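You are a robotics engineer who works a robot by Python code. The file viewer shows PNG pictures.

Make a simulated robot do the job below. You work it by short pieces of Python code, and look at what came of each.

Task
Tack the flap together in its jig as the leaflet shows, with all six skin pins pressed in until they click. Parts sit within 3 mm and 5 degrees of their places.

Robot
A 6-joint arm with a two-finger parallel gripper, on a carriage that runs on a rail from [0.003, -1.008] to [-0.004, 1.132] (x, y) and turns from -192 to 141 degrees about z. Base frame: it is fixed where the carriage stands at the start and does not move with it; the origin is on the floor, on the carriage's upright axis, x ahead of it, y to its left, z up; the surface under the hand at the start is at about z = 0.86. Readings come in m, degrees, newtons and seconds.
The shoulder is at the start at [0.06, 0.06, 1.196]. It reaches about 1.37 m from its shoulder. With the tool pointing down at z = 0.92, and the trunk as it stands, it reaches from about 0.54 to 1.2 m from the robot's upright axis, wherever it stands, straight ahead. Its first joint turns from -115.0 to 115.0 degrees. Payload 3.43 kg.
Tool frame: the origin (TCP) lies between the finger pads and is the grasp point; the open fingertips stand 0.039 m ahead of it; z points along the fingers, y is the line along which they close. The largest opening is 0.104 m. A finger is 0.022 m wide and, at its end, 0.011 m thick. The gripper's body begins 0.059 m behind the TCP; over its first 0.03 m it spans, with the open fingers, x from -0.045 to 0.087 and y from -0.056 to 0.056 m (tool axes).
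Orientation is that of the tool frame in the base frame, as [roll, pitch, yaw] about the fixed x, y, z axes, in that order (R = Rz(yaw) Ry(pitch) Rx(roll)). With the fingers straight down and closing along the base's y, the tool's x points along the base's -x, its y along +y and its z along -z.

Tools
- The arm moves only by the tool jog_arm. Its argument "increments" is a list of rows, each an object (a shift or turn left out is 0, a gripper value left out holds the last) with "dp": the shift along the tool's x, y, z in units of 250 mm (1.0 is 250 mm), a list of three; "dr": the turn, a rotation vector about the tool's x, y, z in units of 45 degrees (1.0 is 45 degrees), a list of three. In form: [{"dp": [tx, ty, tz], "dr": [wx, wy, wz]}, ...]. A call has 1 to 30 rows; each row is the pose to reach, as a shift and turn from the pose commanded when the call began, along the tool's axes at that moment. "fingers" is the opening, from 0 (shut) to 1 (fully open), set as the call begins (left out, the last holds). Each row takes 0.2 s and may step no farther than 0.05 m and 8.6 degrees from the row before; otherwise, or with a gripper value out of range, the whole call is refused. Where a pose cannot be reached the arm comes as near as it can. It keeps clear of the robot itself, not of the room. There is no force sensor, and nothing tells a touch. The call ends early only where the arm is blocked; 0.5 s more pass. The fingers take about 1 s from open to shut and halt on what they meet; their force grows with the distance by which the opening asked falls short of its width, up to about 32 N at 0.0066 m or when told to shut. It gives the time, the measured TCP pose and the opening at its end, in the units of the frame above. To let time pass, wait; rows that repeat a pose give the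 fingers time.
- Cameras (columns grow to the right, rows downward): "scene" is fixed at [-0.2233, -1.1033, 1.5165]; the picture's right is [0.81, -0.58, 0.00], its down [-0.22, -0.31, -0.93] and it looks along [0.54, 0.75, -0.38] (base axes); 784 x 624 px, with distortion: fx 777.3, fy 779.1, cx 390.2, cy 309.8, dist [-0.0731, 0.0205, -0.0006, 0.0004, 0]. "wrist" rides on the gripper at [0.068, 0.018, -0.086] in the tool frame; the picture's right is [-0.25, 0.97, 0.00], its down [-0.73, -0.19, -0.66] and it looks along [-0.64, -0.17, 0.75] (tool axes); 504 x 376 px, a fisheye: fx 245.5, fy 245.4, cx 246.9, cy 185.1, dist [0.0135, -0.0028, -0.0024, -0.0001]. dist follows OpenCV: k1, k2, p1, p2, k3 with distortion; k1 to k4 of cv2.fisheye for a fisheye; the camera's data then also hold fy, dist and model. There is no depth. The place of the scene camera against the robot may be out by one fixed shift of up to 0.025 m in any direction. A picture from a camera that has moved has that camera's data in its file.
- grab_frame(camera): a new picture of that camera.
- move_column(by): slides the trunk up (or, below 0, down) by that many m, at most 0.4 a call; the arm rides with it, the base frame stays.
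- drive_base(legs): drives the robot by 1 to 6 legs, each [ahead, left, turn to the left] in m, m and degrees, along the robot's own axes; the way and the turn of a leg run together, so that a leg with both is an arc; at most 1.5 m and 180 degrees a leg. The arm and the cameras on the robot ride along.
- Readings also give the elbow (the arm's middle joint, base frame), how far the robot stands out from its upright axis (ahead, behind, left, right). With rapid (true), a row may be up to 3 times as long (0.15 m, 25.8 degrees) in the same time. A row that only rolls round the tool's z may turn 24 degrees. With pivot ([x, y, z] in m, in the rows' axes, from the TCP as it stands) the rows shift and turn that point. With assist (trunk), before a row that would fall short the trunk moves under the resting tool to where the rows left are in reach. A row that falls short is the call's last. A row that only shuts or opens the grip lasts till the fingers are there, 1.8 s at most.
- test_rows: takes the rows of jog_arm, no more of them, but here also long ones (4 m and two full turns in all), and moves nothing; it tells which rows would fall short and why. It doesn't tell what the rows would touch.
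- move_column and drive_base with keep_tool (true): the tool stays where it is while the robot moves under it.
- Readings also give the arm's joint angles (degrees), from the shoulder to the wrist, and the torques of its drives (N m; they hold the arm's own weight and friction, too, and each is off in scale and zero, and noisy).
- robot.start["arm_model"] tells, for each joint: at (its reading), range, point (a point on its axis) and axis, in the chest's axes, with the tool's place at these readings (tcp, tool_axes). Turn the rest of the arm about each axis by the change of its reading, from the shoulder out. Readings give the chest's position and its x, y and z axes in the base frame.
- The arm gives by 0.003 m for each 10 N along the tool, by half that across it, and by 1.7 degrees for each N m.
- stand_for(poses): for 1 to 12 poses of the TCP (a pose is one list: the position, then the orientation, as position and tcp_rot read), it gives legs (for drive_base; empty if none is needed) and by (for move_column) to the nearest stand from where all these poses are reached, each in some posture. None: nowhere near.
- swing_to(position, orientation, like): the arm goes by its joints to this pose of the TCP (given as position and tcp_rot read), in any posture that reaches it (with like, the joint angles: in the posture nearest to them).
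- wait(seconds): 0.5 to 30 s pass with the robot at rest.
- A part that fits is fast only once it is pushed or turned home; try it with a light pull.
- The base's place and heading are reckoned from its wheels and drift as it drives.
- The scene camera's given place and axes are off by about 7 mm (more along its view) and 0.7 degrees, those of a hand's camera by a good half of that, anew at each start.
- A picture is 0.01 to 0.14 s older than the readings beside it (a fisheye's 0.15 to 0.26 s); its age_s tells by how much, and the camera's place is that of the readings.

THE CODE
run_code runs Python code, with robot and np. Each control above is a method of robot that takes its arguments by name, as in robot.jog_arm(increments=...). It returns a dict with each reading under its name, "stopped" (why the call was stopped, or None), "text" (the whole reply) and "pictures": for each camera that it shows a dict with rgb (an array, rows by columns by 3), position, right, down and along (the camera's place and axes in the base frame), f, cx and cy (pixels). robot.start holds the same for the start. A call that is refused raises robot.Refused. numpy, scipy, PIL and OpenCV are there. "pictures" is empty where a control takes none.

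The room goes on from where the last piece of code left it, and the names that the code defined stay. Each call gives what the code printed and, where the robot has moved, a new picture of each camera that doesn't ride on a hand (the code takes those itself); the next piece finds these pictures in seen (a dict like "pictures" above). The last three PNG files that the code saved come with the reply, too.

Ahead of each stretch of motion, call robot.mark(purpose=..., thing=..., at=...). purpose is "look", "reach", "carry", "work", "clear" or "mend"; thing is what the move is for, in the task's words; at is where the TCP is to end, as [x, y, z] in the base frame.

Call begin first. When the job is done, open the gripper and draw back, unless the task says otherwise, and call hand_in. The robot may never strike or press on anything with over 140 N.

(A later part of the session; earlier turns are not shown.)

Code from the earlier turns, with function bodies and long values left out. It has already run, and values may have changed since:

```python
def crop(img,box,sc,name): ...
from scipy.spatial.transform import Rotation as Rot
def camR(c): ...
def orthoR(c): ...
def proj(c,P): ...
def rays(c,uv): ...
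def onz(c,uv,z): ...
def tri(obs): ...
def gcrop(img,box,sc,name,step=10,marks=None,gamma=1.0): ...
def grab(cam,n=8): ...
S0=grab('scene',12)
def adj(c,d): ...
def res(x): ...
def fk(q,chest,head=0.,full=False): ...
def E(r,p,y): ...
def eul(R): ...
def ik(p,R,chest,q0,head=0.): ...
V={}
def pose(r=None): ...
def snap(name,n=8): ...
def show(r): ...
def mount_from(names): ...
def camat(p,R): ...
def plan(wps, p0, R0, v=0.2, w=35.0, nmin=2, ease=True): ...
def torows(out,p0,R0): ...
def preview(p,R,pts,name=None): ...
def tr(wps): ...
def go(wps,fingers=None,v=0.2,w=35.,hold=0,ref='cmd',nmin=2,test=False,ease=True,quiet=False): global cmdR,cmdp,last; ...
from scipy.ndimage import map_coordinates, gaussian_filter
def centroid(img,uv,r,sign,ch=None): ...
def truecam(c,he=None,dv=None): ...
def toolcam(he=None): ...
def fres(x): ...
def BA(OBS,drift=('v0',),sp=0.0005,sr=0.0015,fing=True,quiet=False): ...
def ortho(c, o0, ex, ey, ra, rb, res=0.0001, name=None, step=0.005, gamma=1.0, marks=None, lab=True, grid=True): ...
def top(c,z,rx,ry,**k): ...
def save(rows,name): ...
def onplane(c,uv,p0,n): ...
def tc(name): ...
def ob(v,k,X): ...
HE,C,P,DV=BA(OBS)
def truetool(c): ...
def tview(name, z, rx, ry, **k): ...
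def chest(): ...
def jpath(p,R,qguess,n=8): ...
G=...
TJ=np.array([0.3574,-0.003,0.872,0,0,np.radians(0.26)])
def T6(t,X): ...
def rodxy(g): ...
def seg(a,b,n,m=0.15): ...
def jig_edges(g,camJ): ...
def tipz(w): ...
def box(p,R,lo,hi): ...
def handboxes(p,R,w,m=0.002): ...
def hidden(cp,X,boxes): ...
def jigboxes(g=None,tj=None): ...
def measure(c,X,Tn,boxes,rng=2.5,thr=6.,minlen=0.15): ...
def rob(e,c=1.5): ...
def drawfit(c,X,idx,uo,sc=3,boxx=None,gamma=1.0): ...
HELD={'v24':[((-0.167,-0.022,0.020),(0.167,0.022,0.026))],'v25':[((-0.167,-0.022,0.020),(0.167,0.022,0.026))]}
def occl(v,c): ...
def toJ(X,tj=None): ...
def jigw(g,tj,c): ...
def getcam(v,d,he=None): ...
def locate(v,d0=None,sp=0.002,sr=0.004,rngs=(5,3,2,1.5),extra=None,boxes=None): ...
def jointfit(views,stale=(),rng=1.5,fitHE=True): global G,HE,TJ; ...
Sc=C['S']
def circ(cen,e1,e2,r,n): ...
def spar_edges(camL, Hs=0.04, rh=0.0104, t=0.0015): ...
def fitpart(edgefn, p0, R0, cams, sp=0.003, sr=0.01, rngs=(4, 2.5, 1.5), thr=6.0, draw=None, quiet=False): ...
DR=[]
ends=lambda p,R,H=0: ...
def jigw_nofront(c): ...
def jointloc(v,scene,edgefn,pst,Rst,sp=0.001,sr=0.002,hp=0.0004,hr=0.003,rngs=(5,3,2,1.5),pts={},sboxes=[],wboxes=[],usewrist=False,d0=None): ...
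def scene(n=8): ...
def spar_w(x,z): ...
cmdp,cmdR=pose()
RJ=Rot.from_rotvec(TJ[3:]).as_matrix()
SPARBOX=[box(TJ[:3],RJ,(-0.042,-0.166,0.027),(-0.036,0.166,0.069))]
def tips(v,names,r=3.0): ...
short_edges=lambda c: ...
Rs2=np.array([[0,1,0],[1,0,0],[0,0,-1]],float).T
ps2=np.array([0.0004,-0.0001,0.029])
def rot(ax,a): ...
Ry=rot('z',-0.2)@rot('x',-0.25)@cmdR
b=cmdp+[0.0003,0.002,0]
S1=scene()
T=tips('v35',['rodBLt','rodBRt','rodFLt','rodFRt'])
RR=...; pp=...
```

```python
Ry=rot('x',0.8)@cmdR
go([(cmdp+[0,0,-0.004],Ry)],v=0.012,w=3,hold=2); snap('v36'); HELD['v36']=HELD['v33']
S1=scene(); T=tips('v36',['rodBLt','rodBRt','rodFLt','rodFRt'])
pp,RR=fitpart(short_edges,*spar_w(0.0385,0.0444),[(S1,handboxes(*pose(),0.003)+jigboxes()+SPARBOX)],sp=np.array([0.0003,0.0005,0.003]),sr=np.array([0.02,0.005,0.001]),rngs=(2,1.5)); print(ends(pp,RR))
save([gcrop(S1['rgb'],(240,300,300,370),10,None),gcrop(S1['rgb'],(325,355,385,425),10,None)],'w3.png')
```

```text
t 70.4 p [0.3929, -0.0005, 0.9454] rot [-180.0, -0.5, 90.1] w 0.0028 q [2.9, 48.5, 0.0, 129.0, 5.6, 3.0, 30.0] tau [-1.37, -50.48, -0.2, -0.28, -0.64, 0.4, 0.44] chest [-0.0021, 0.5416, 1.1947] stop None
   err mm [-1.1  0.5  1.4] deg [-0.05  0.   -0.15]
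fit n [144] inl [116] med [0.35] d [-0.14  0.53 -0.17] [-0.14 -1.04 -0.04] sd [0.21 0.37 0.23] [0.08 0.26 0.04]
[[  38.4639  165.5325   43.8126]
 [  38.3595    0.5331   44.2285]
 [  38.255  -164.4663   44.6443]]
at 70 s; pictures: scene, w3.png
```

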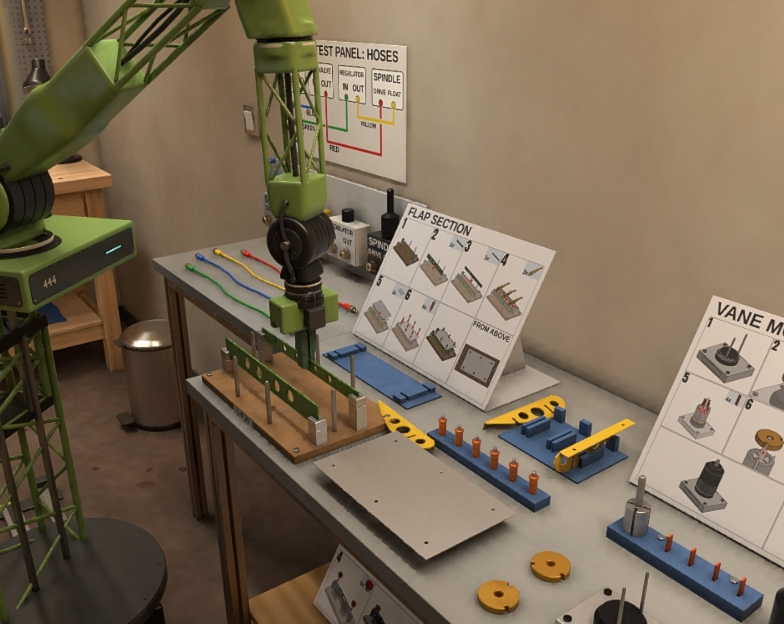

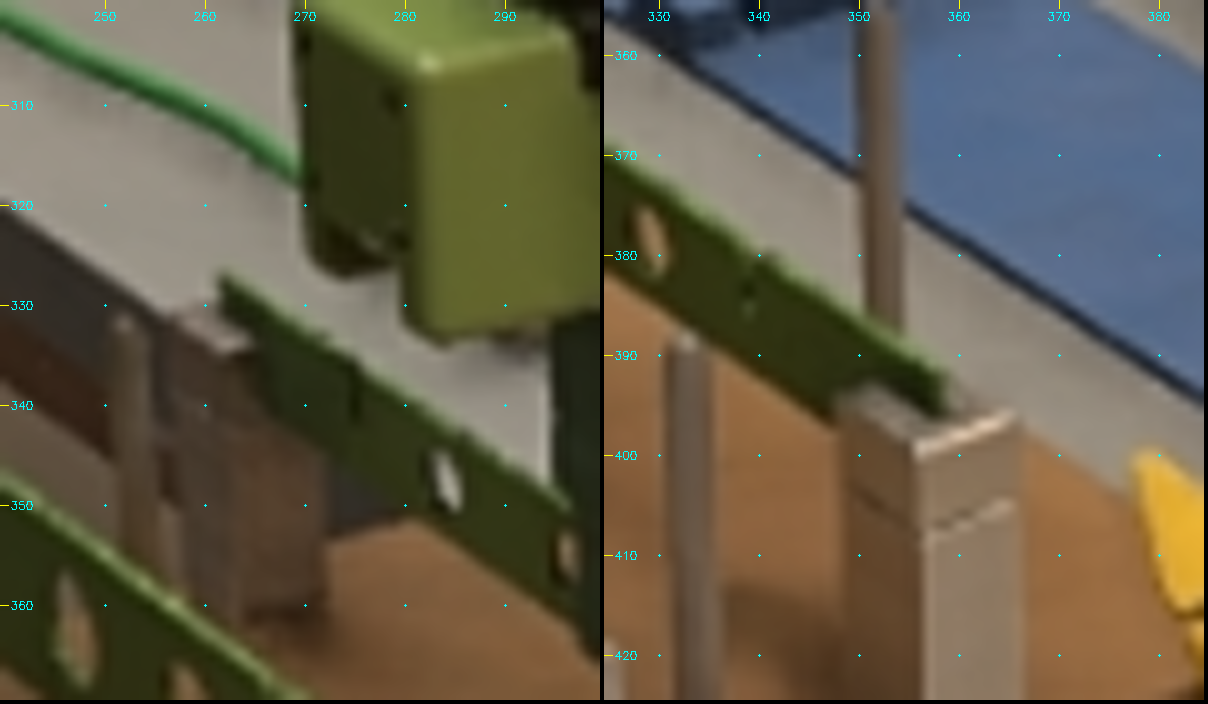

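```python
SPARBOX=[box(TJ[:3],RJ,(-0.042,-0.166,0.027),(-0.036,0.166,0.069)),box(TJ[:3],RJ,(0.036,-0.166,0.043),(0.041,0.166,0.069))]
locate('v28',boxes=SPARBOX[:1],sp=0.0015,sr=0.003)
for v in('v8','v9','v14'): locate(v,DV[v],sp=0.003,sr=0.004,rngs=(2,1.5))
save([top(C[v],0.8745,(0.42,0.49),(-0.29,-0.09),res=0.0002,step=0.01) for v in('v8','v9','v28','S')],'ribA.png')
save([gcrop(S0['rgb'],(470,385,645,490),8,None,gamma=0.8)],'ribB.png')
```

```text
v28 n 114 inl 98 med 0.25 d [-0.06  0.61 -0.61] [-0.15 -0.56 -0.1 ] sd [0.43 0.43 0.24] [0.11 0.1  0.04]
v8 n 124 inl 109 med 0.13 d [0.19 1.61 1.98] [-0.17 -0.13 -0.07] sd [0.39 0.44 0.23] [0.11 0.1  0.06]
v9 n 94 inl 92 med 0.14 d [-0.65 -0.66 -0.57] [ 0.04 -0.66 -0.31] sd [0.37 0.46 0.49] [0.09 0.1  0.05]
v14 n 103 inl 98 med 0.13 d [ 0.47  2.14 -1.72] [-0.27 -0.38 -0.22] sd [0.45 0.22 0.24] [0.07 0.1  0.04]
at 70 s; pictures: ribA.png, ribB.png
```

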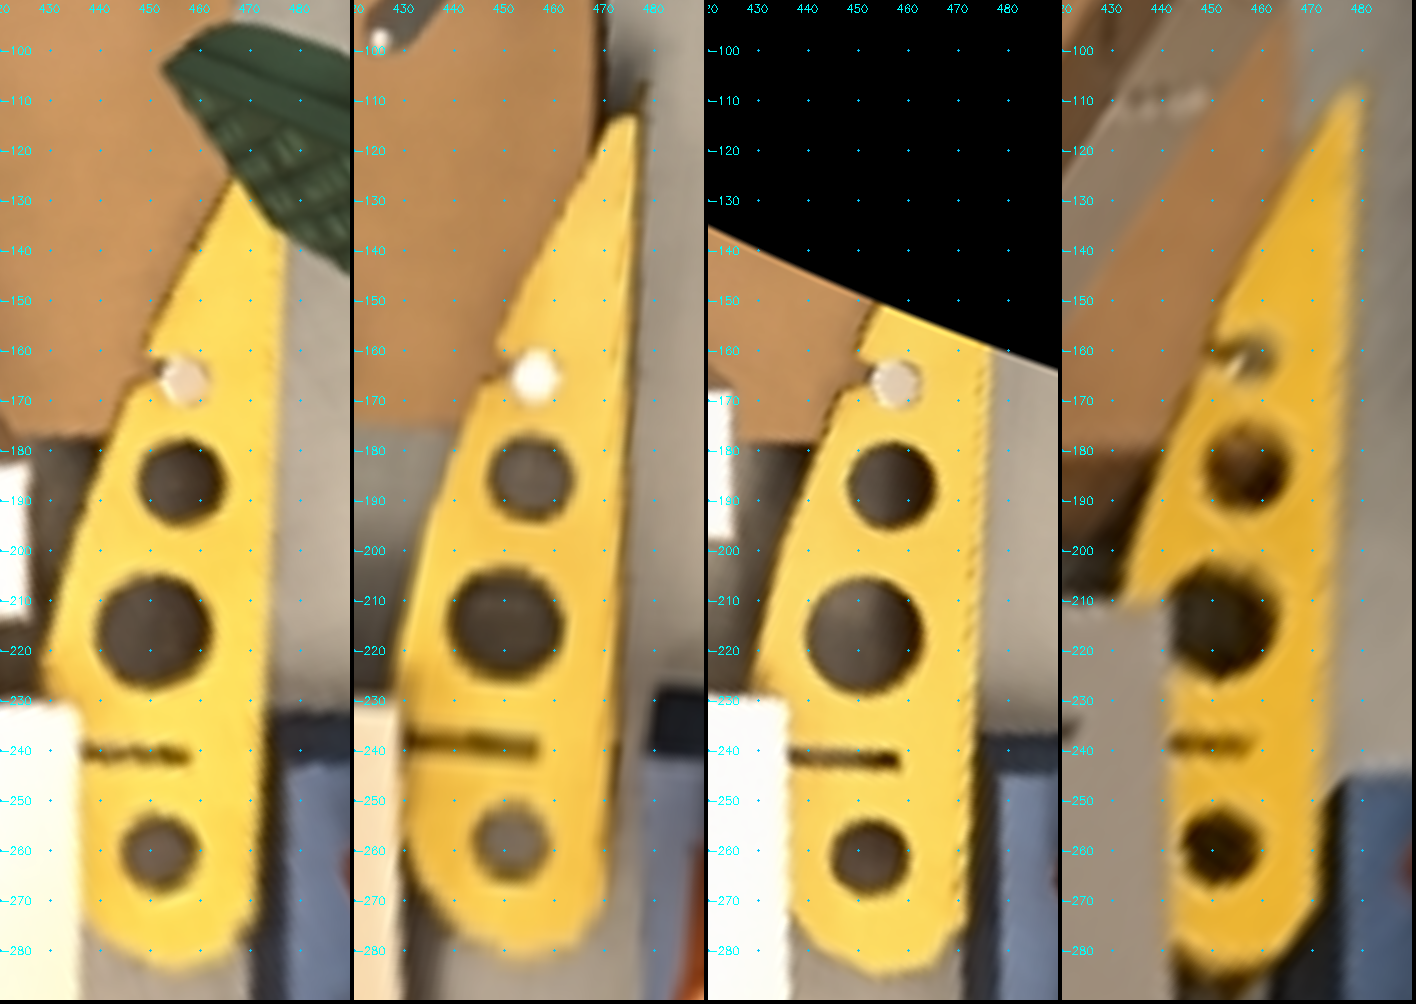

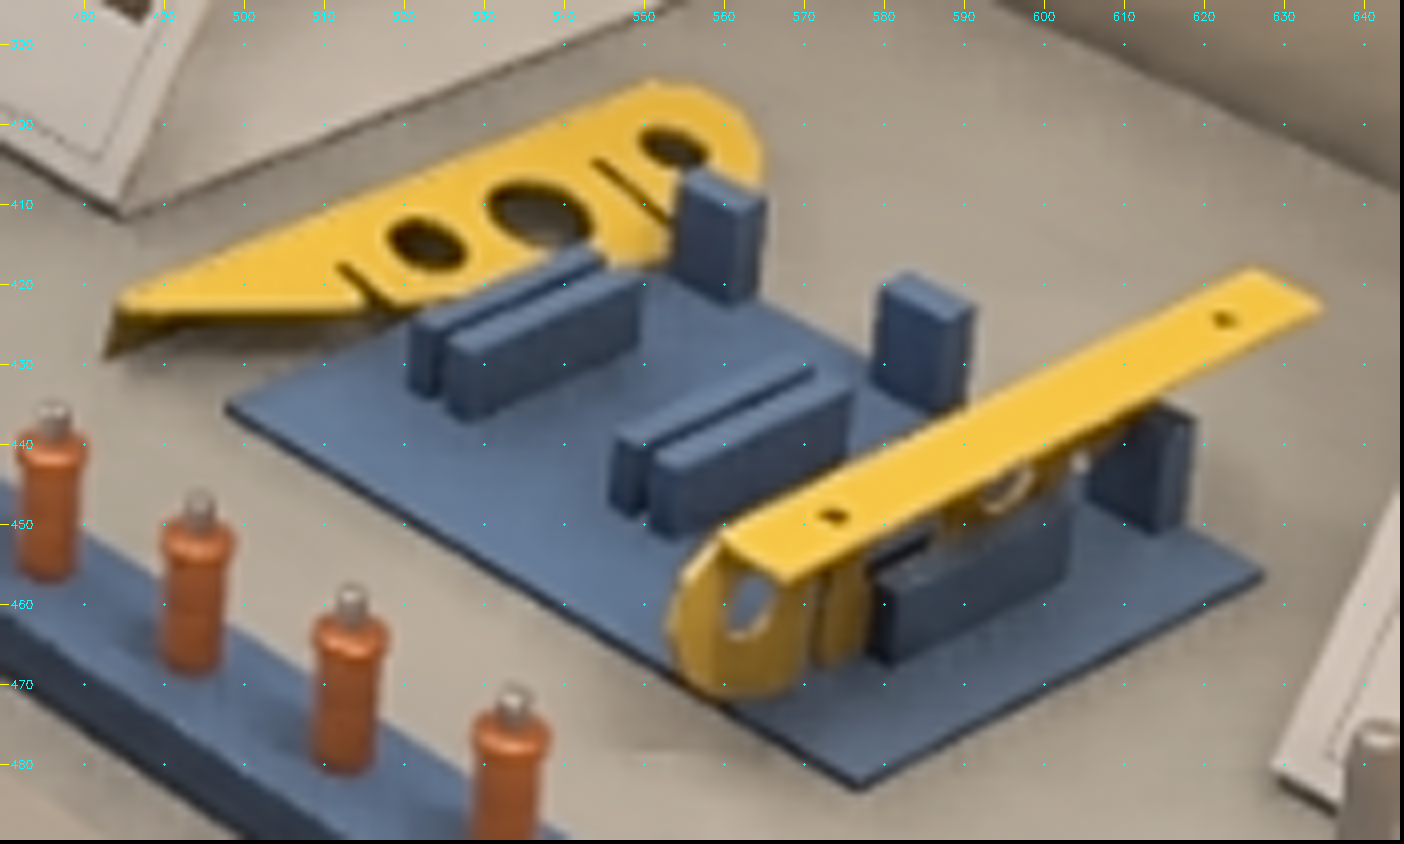

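```python
print('rack rib holes',onz(Sc,[[573.7,448.8],[622.3,424.3],[560,451.3],[567.5,457],[626.5,417.8],[635,422.7]],0.9075))
vb=onz(Sc,[631,482],0.86)[0]; print('vane leaflet',vb,onplane(Sc,[712,295],vb,[0,1,0]))
print('rack',onz(Sc,[[497.5,435.3],[577,482],[627.5,456]],0.8625))
robot.mark(purpose='clear',thing='short spar',at=[0.40,-0.01,1.0])
b=cmdp.copy()
go([(b+[0,0,0.001],cmdR)],fingers=0.3,quiet=True,nmin=2)
robot.mark(purpose='reach',thing='rib in the rack',at=[0.63,-0.45,0.915])
go([(b+[0,0,0.045],E(180,0,90.3)),((0.46,-0.07,1.02),E(180,0,110)),((0.585,-0.275,1.01),E(180,0,160))],v=0.2,hold=2); snap('v37')
gcrop(V['v37']['rgb'],(0,0,504,280),3,'w1.png',step=50)
```

```text
rack rib holes [[ 0.5881 -0.4557  0.9075]
 [ 0.7053 -0.4527  0.9075]
 [ 0.5664 -0.4482  0.9075]
 [ 0.5636 -0.4655  0.9075]
 [ 0.7275 -0.4435  0.9075]
 [ 0.7256 -0.4616  0.9075]]
vane leaflet [ 0.6482 -0.5212  0.86  ] [[ 0.7872 -0.5212  1.1276]]
rack [[ 0.5777 -0.3057  0.8625]
 [ 0.5802 -0.4748  0.8625]
 [ 0.6991 -0.4743  0.8625]]
t 74.9 p [0.5849, -0.2749, 1.01] rot [179.6, -0.2, 160.1] w 0.0309 q [3.1, 56.9, 0.0, 80.8, 0.2, 42.7, -34.8] tau [1.6, -68.89, 0.6, -12.28, -0.04, -0.09, 0.06] chest [-0.0019, 0.5418, 1.1946] stop None
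   err mm [-0.1  0.1  0. ] deg [0.44 0.05 0.1 ]
at 75 s; pictures: scene, w1.png
```

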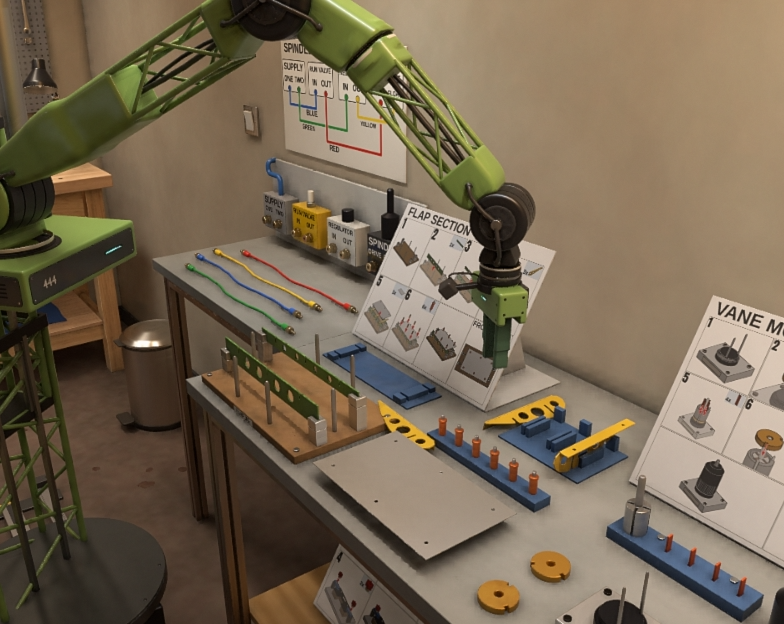

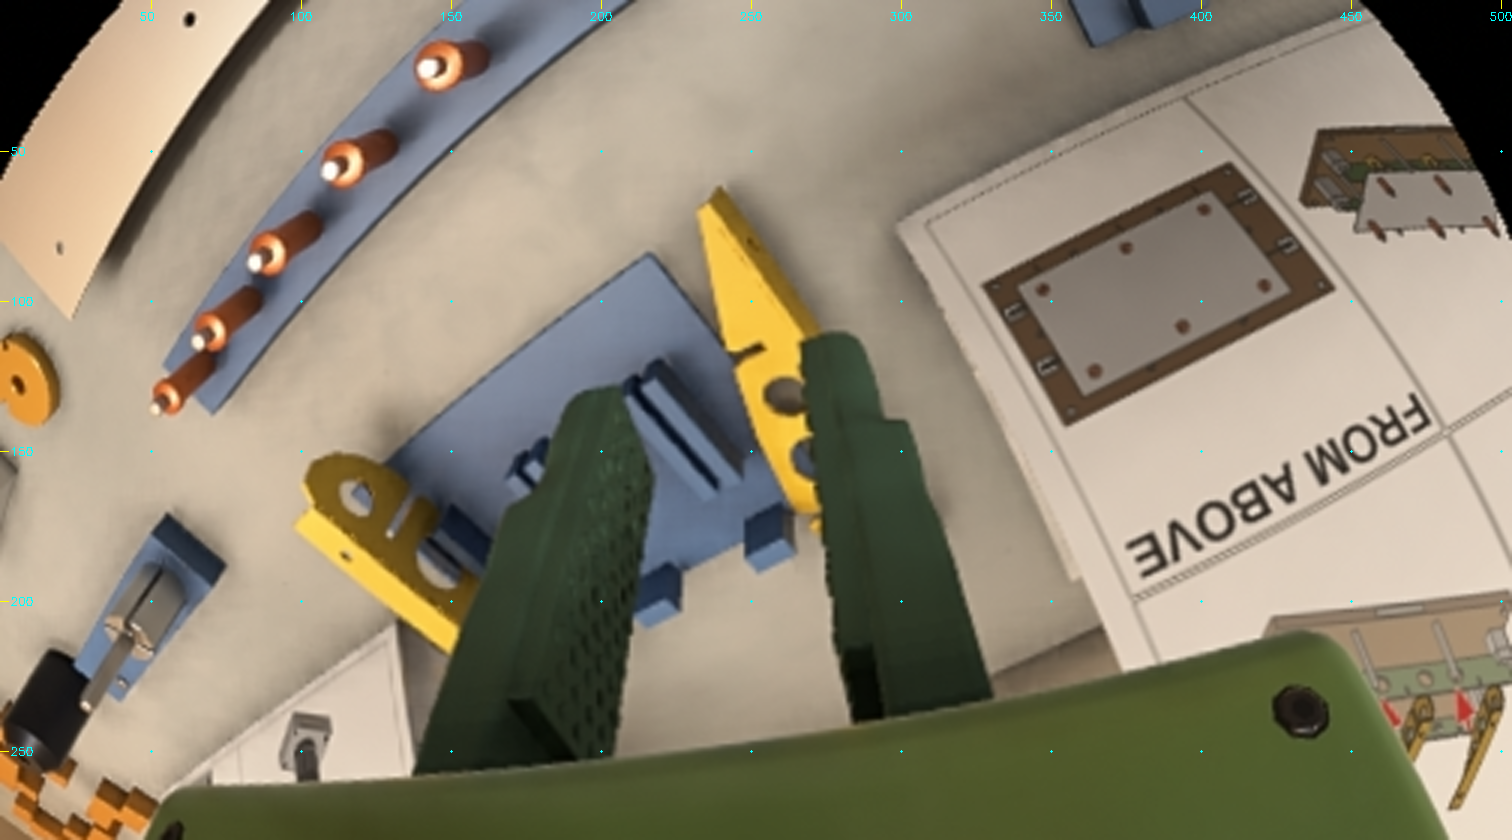

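```python
go([((0.61,-0.385,0.985),E(180,0,175))],v=0.15,hold=2); snap('v38')
Ry=E(180,0,181.5)
go([((0.632,-0.448,0.965),Ry),((0.6355,-0.4545,0.945),Ry)],v=0.1,hold=2); snap('v39')
gcrop(V['v38']['rgb'],(0,0,504,280),3,'w1.png',step=50)
gcrop(V['v39']['rgb'],(0,0,504,280),3,'w2.png',step=50)
p,R=pose()
save([tview('v39',p[2]-0.9075,(-0.10,0.085),(-0.03,0.03),res=0.00018)],'w3.png')
```

```text
t 76.4 p [0.6107, -0.3842, 0.9838] rot [180.0, 0.0, 175.1] w 0.0309 q [5.4, 66.4, 0.0, 59.4, 0.0, 54.4, -51.9] tau [0.0, -77.26, 0.12, -13.94, -0.12, -0.08, 0.03] chest [-0.0018, 0.5416, 1.1946] stop None
   err mm [ 0.7  0.8 -1.2] deg [-0.  -0.   0.1]
t 77.9 p [0.6348, -0.4542, 0.943] rot [179.9, 0.0, -178.6] w 0.0309 q [6.3, 77.3, 0.0, 36.5, 0.2, 66.2, -59.4] tau [0.14, -79.91, 0.62, -15.69, 0.0, -0.04, -0.01] chest [-0.002, 0.5418, 1.1947] stop None
   err mm [-0.7  0.3 -2. ] deg [ 0.1  0.  -0.1]
at 78 s; pictures: scene, w1.png, w2.png, w3.png
```

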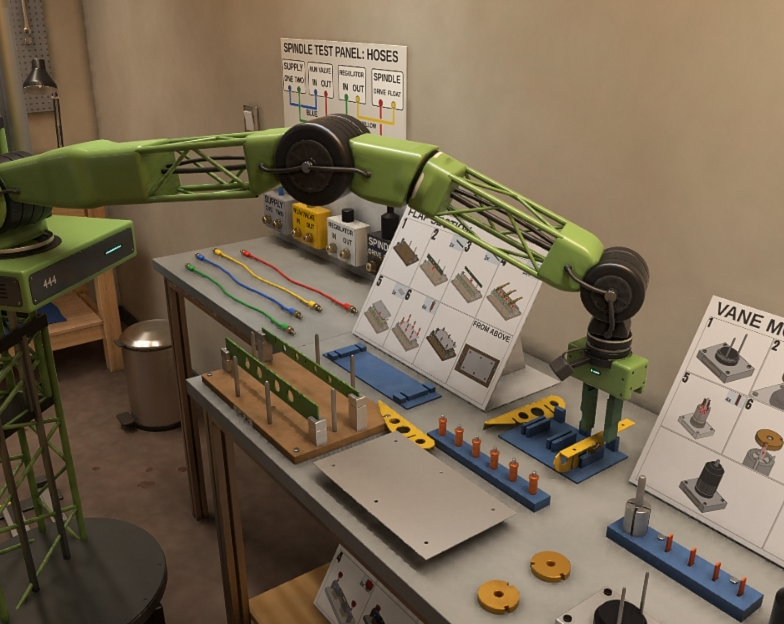

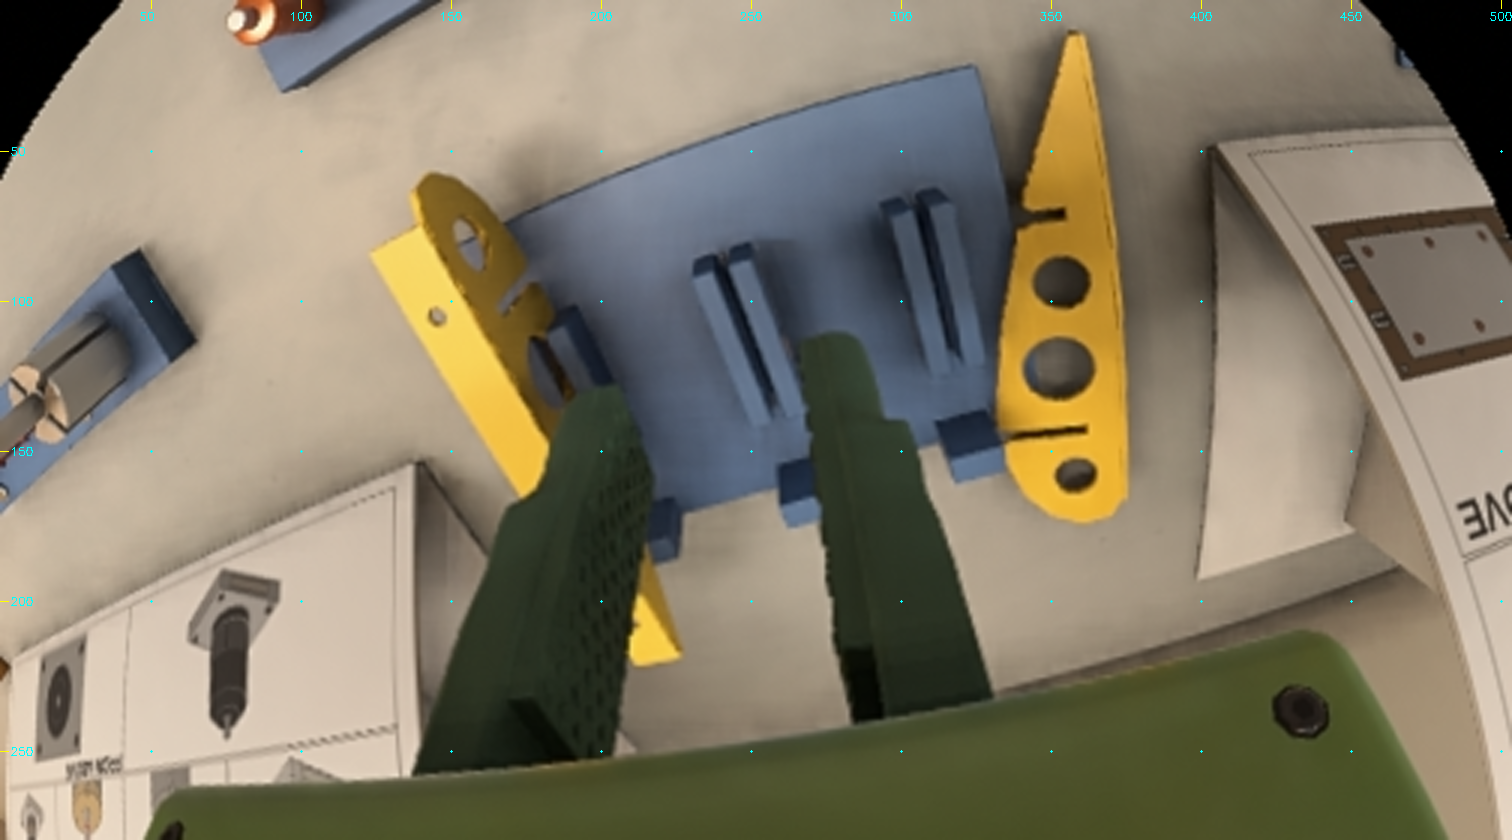

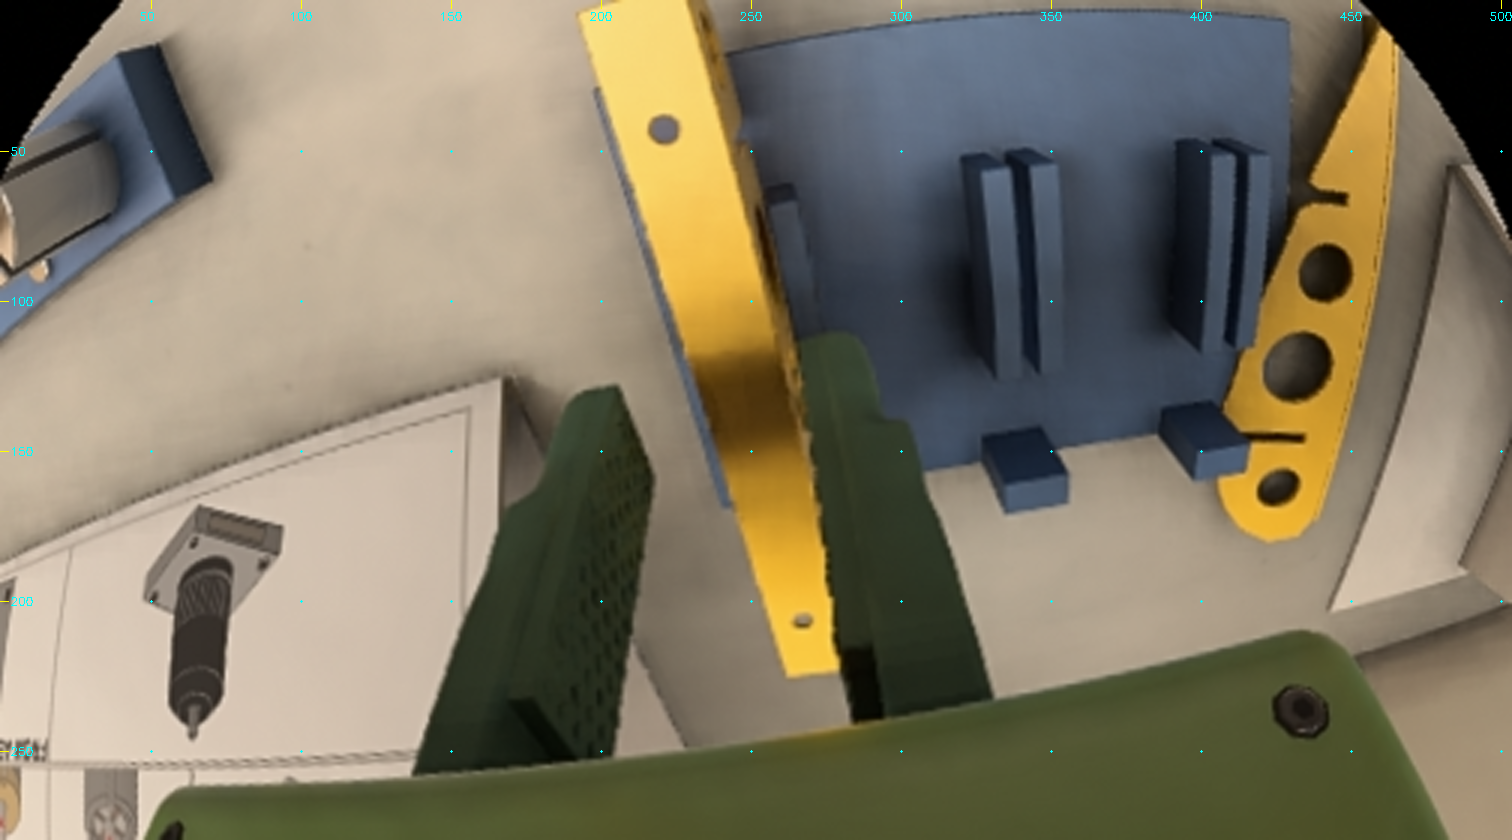

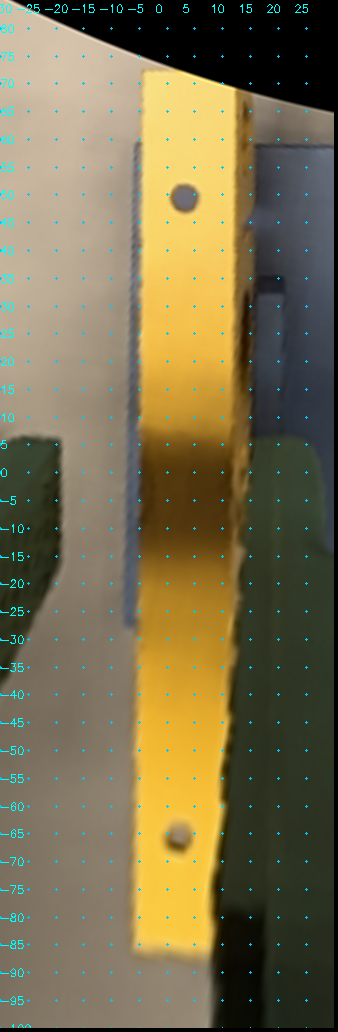

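```python
Ry=E(180,0,181.0)
b=cmdp+[-0.0016,0.0042,0]
go([(b+[0,0,-0.01],Ry),(b+[0,0,-0.031],Ry)],v=0.05)
go([(cmdp,Ry)],fingers=0.0,hold=1); snap('v40')
robot.mark(purpose='carry',thing='rib',at=[0.357,0.10,0.949])
go([(cmdp+[0,0,0.035],Ry)],v=0.05,hold=1); snap('v41')
save([tview(v,0.006,(-0.10,0.085),(-0.03,0.03),res=0.00018) for v in('v40','v41')],'w3.png')
gcrop(V['v41']['rgb'],(0,0,504,280),3,'w2.png',step=50)
```

```text
t 79.1 p [0.634, -0.4492, 0.9109] rot [179.8, 0.0, -179.0] w 0.0309 q [6.3, 78.5, 0.0, 37.6, 0.2, 64.0, -58.8] tau [0.2, -81.56, 0.6, -15.19, 0.06, -0.07, 0.02] chest [-0.0019, 0.5416, 1.1946] stop None
   err mm [ 0.1  1.1 -3.1] deg [ 0.2  0.  -0. ]
t 80.3 p [0.6349, -0.4501, 0.9118] rot [179.6, 0.1, -179.1] w 0.0171 q [6.3, 78.6, 0.0, 37.5, 0.3, 64.2, -58.7] tau [1.91, -81.87, 0.4, -16.29, -0.23, -0.64, -0.08] chest [-0.0019, 0.5418, 1.1946] stop None
   err mm [ 1.   0.2 -2.2] deg [ 0.4  -0.09 -0.1 ]
t 81.6 p [0.6352, -0.4515, 0.9468] rot [179.8, 0.1, -179.0] w 0.0171 q [6.3, 76.5, 0.0, 38.2, 0.2, 65.4, -58.8] tau [0.75, -81.55, 0.27, -15.78, 0.04, 0.07, 0.02] chest [-0.0018, 0.5415, 1.1946] stop None
   err mm [ 1.3 -1.2 -2.2] deg [ 0.2 -0.1  0. ]
at 82 s; pictures: scene, w3.png, w2.png
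```

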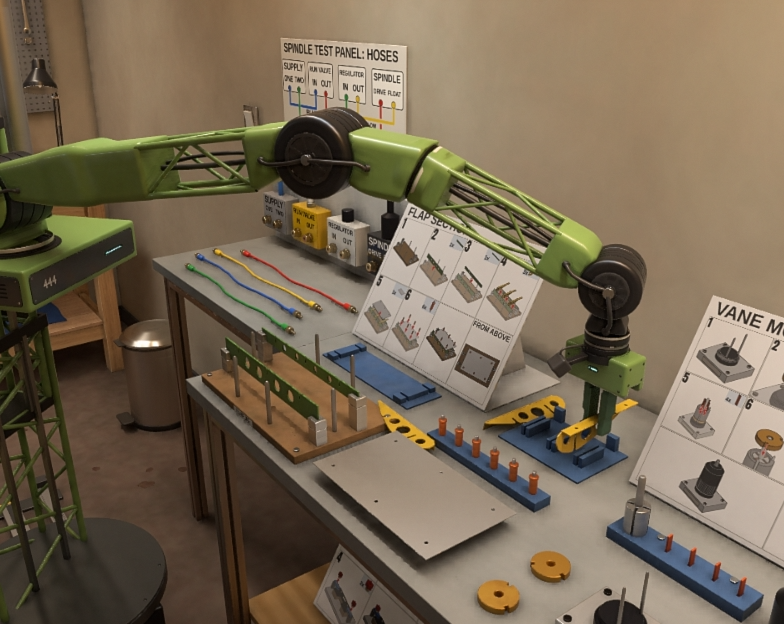

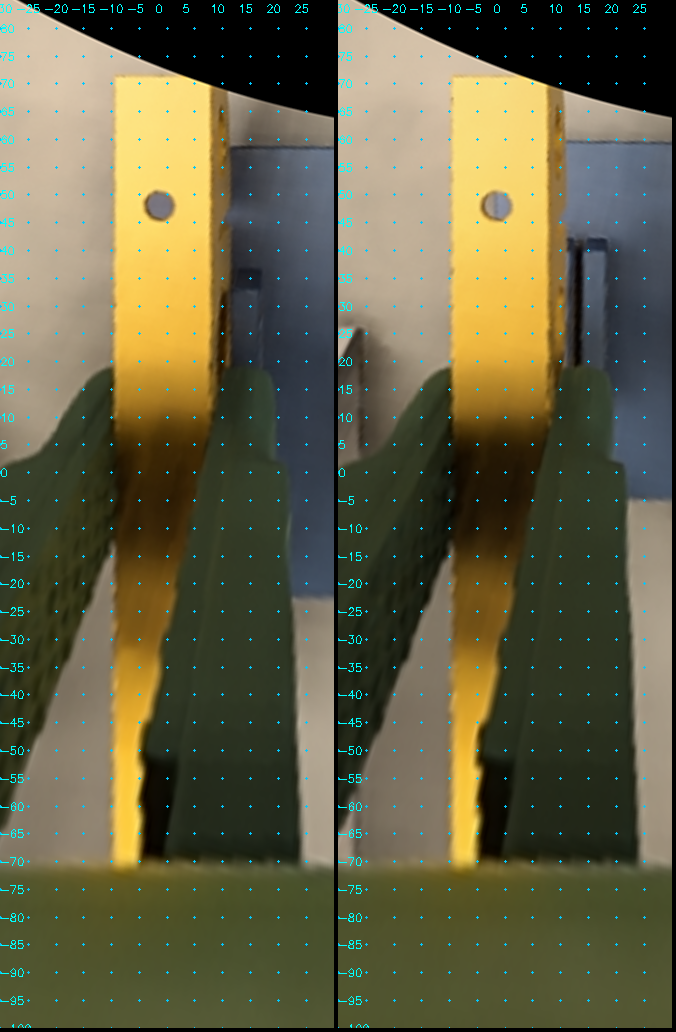

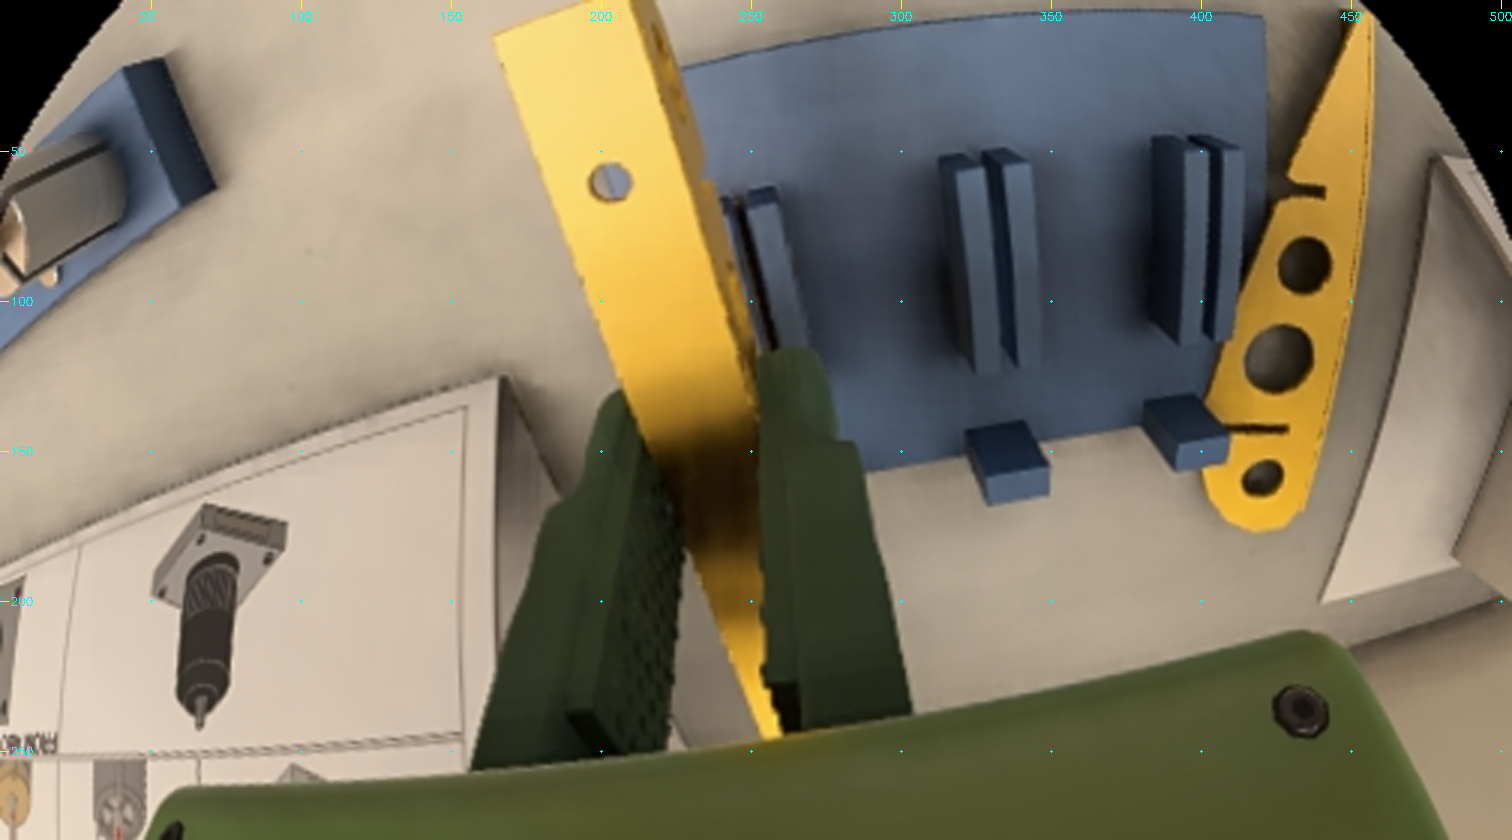

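```python
f3=lambda x,y:(np.array([x,y])+0.5)/3-0.5
B={'h1':{'v38':(1076,475),'v39':(1278,487),'v41':(1262,478)},'h2':{'v38':(1059,367),'v39':(1297,367),'v41':(1279,358)},'h3':{'v38':(1061,281),'v39':(1325,272),'v41':(1304,265)},
   'sr':{'v38':(1065,213),'v39':(1347,199),'v41':(1325,192),'v37':(763,347)},'sf':{'v38':(1087,429),'v39':(1305,437),'v41':(1288,429)},'tail':{'v38':(1080,35),'v37':(709,205)}}
PB={}
for k,d in B.items():
    PB[k],e=tri([(tc(v),f3(*u)) for v,u in d.items()]); print(k,PB[k],e)
```

```text
h1 [ 0.7178 -0.2944  0.8726] [array([0. , 0.6]), array([-0.5, -1.4]), array([0.6, 0.6])]
h2 [ 0.6741 -0.2968  0.8714] [array([0.2, 1. ]), array([-0.5, -1.8]), array([0.4, 0.7])]
h3 [ 0.6442 -0.2931  0.8727] [array([0.2, 0.9]), array([-0.7, -1.5]), array([0.6, 0.5])]
sr [ 0.6234 -0.2878  0.8724] [array([1.2, 0.7]), array([-1. , -1.2]), array([0.4, 0.8]), array([-0.6, -0.2])]
sf [ 0.6979 -0.2899  0.8746] [array([0.1, 0.6]), array([-0.5, -1.2]), array([0.5, 0.5])]
tail [ 0.5734 -0.2743  0.8717] [array([0.3, 0.7]), array([-0.5, -0.5])]
at 82 s; pictures: none, as the robot has not moved
```

```python
def frame(X,Z):
    X=np.array(X,float);X/=np.linalg.norm(X);Z=np.array(Z,float);Z-=X*(X@Z);Z/=np.linalg.norm(Z);return np.stack([X,np.cross(Z,X),Z],1)
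RB=frame(PB['sr']-PB['sf']+[0,0,0.001],[0,np.cos(0.33),np.sin(0.33)]); pB=(PB['sr']+PB['sf'])/2+RB[:,2]*0.013-RB[:,1]*0.001
RA=frame([np.sin(0.044),np.cos(0.044),0.015],[1,0,0.0]); pA=np.array([0.4745,-0.2035,0.8735])
save([[ortho(tc(v),p+R[:,1]*0.001,R[:,0],R[:,2],(-0.09,0.10),(-0.055,0.008),res=0.00013,step=0.005)] for v,p,R in(('v38',pB,RB),('v9',pA,RA))],'w1.png')
```

```text
at 82 s; pictures: w1.png
```

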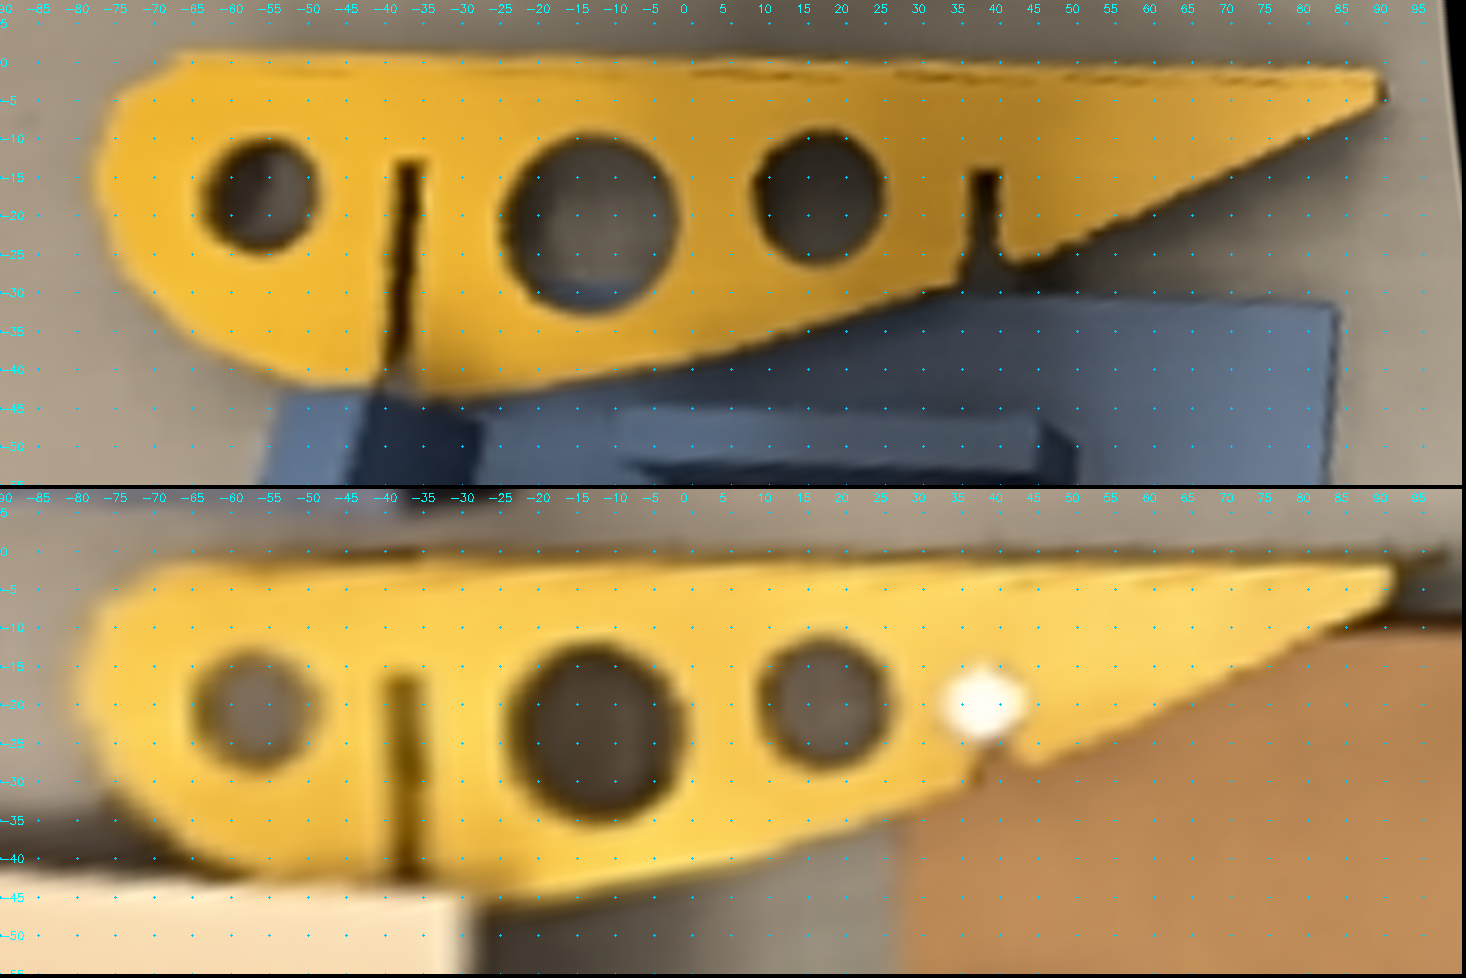

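```python
OUT=np.array([(-69,-1.5),(-76,-6),(-79.5,-17),(-76,-28),(-66,-37.5),(-52,-43.3),(-42.5,-44.6),(-34.5,-44.8),(-20,-43.3),(0,-39),(15,-35),(34.5,-29.5),(42.5,-26.8),(65,-16.5),(90,-5)])/1000.
RH_=dict(h1=(-0.0572,-0.0188,0.0078),h2=(-0.0133,-0.0217,0.0118),h3=(0.0172,-0.0177,0.0088))
FX0,FX1,FY=-0.0705,0.0895,-0.016
FH=[(-0.0477,-0.0083),(0.0683,-0.0083)]
def rib_edges(cL,holes=True):
    t=0.001; sy=1 if cL[1]>0 else -1; L=[]
    def web(X,Tn,out):
        # outline edge of a thin plate: the near face's edge, unless the rim faces the camera
        X=X.copy(); rim=((cL-X)*out).sum(1)>0; X[:,1]=np.where(rim,-sy*t,sy*t); L.append((X,Tn))
    for i in range(len(OUT)-1):
        if i in(6,11): continue
        a=np.array([OUT[i][0],0,OUT[i][1]]);b=np.array([OUT[i+1][0],0,OUT[i+1][1]]); X,Tn=seg(a,b,max(2,int(np.linalg.norm(b-a)/0.003)),0.15)
        web(X,Tn,np.stack([Tn[:,2],0*Tn[:,0],-Tn[:,0]],1))
    for x,zb in((-0.0385,-0.041),(0.0385,-0.0245)):
        for s in(1,-1):
            X,Tn=seg((x+s*0.002,0,-0.014),(x+s*0.002,0,zb),7 if x<0 else 4,0.12); web(X,Tn,np.tile([-s,0,0],(len(X),1)))
    for x,z,r in RH_.values():
        X,Tn=circ((x,0,z),(1,0,0),(0,0,1),r,16); web(X,Tn,np.array([x,0,z])-X)
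    # flange
    zt=0 if cL[2]>0 else -0.002
    if cL[2]>0 or cL[1]<0: L.append(seg((FX0,FY,-0.002 if(cL[1]<FY and cL[2]>0) else 0),(FX1,FY,-0.002 if(cL[1]<FY and cL[2]>0) else 0),40,0.02))
    L.append(seg((FX0+0.003,t,0),(FX1,t,0),40,0.02))
    if cL[2]>0:
        for x,o in((FX0,-1),(FX1,1)):
            z=-0.002 if (cL[0]-x)*o>0 else 0; L.append(seg((x,FY,z),(x,-t,z),5,0.15))
        for x,y in FH: L.append(circ((x,y,-0.0005),(1,0,0),(0,1,0),0.0025,10))
    return np.vstack([l[0] for l in L]),np.vstack([l[1] for l in L])
def selfbox(p,R): return [box(p,R,(FX0+0.001,FY+0.0007,-0.0016),(FX1-0.001,0.0003,-0.0011))]
Rrt=np.array([[-1,0,0],[0,1,0],[0,0,-1]],float).T; prt=np.array([0.0005,0.007,0.0048])
def inhand(v,p0,R0,edges=rib_edges,sp=0.002,sr=0.03,rngs=(5,3,2),bx=(120,0,330,260)):
    t=toolcam(); t['rgb']=V[v]['rgb']; DR.clear()
    return fitpart(edges,p0,R0,[(t,handboxes(np.zeros(3),np.eye(3),V[v]['gw'],0.0008)[1:]+(selfbox(p0,R0) if edges is rib_edges else []))],sp=sp,sr=sr,rngs=rngs,draw=[(4,bx)])
p1,R1=inhand('v41',prt,Rrt); print(p1*1e3); save(DR,'w1.png')
def toolfor(pw,Rw,pt,Rt):
    R=Rw@Rt.T; return pw-R@pt,R
tp,tR=toolfor(T6(TJ,[0,0.110,0.0703+0.050])[0],RJ,prt,Rrt); print(tp,eul(tR))
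Rj=E(180,0,180.26)
go([((0.62,-0.43,1.0),Ry),((0.50,-0.2,1.04),Rj),((0.37,0.08,1.025),Rj),(tp,Rj)],v=0.16,hold=3); snap('v42')
gcrop(V['v42']['rgb'],(0,0,504,280),3,'w2.png',step=50)
```

```text
fit n [99] inl [81] med [0.26] d [ 0.09 -0.12  0.14] [ 0.66 -0.17 -0.09] sd [0.07 0.09 0.3 ] [0.1  0.33 0.09]
[0.588  6.8774 4.9356]
[0.3571 0.1001 0.9975] [ 179.9849    0.1476 -179.7401]
t 86.4 p [0.356, 0.0993, 0.9987] rot [179.9, -0.1, -179.5] w 0.0171 q [-0.5, 42.3, 0.0, 142.1, 0.2, -4.2, -51.7] tau [0.7, -49.35, 0.26, -1.33, -0.05, 0.06, 0.03] chest [-0.0019, 0.5416, 1.1946] stop None
   err mm [-1.1 -0.8  1.2] deg [0.1  0.1  0.24]
at 86 s; pictures: scene, w1.png, w2.png
```

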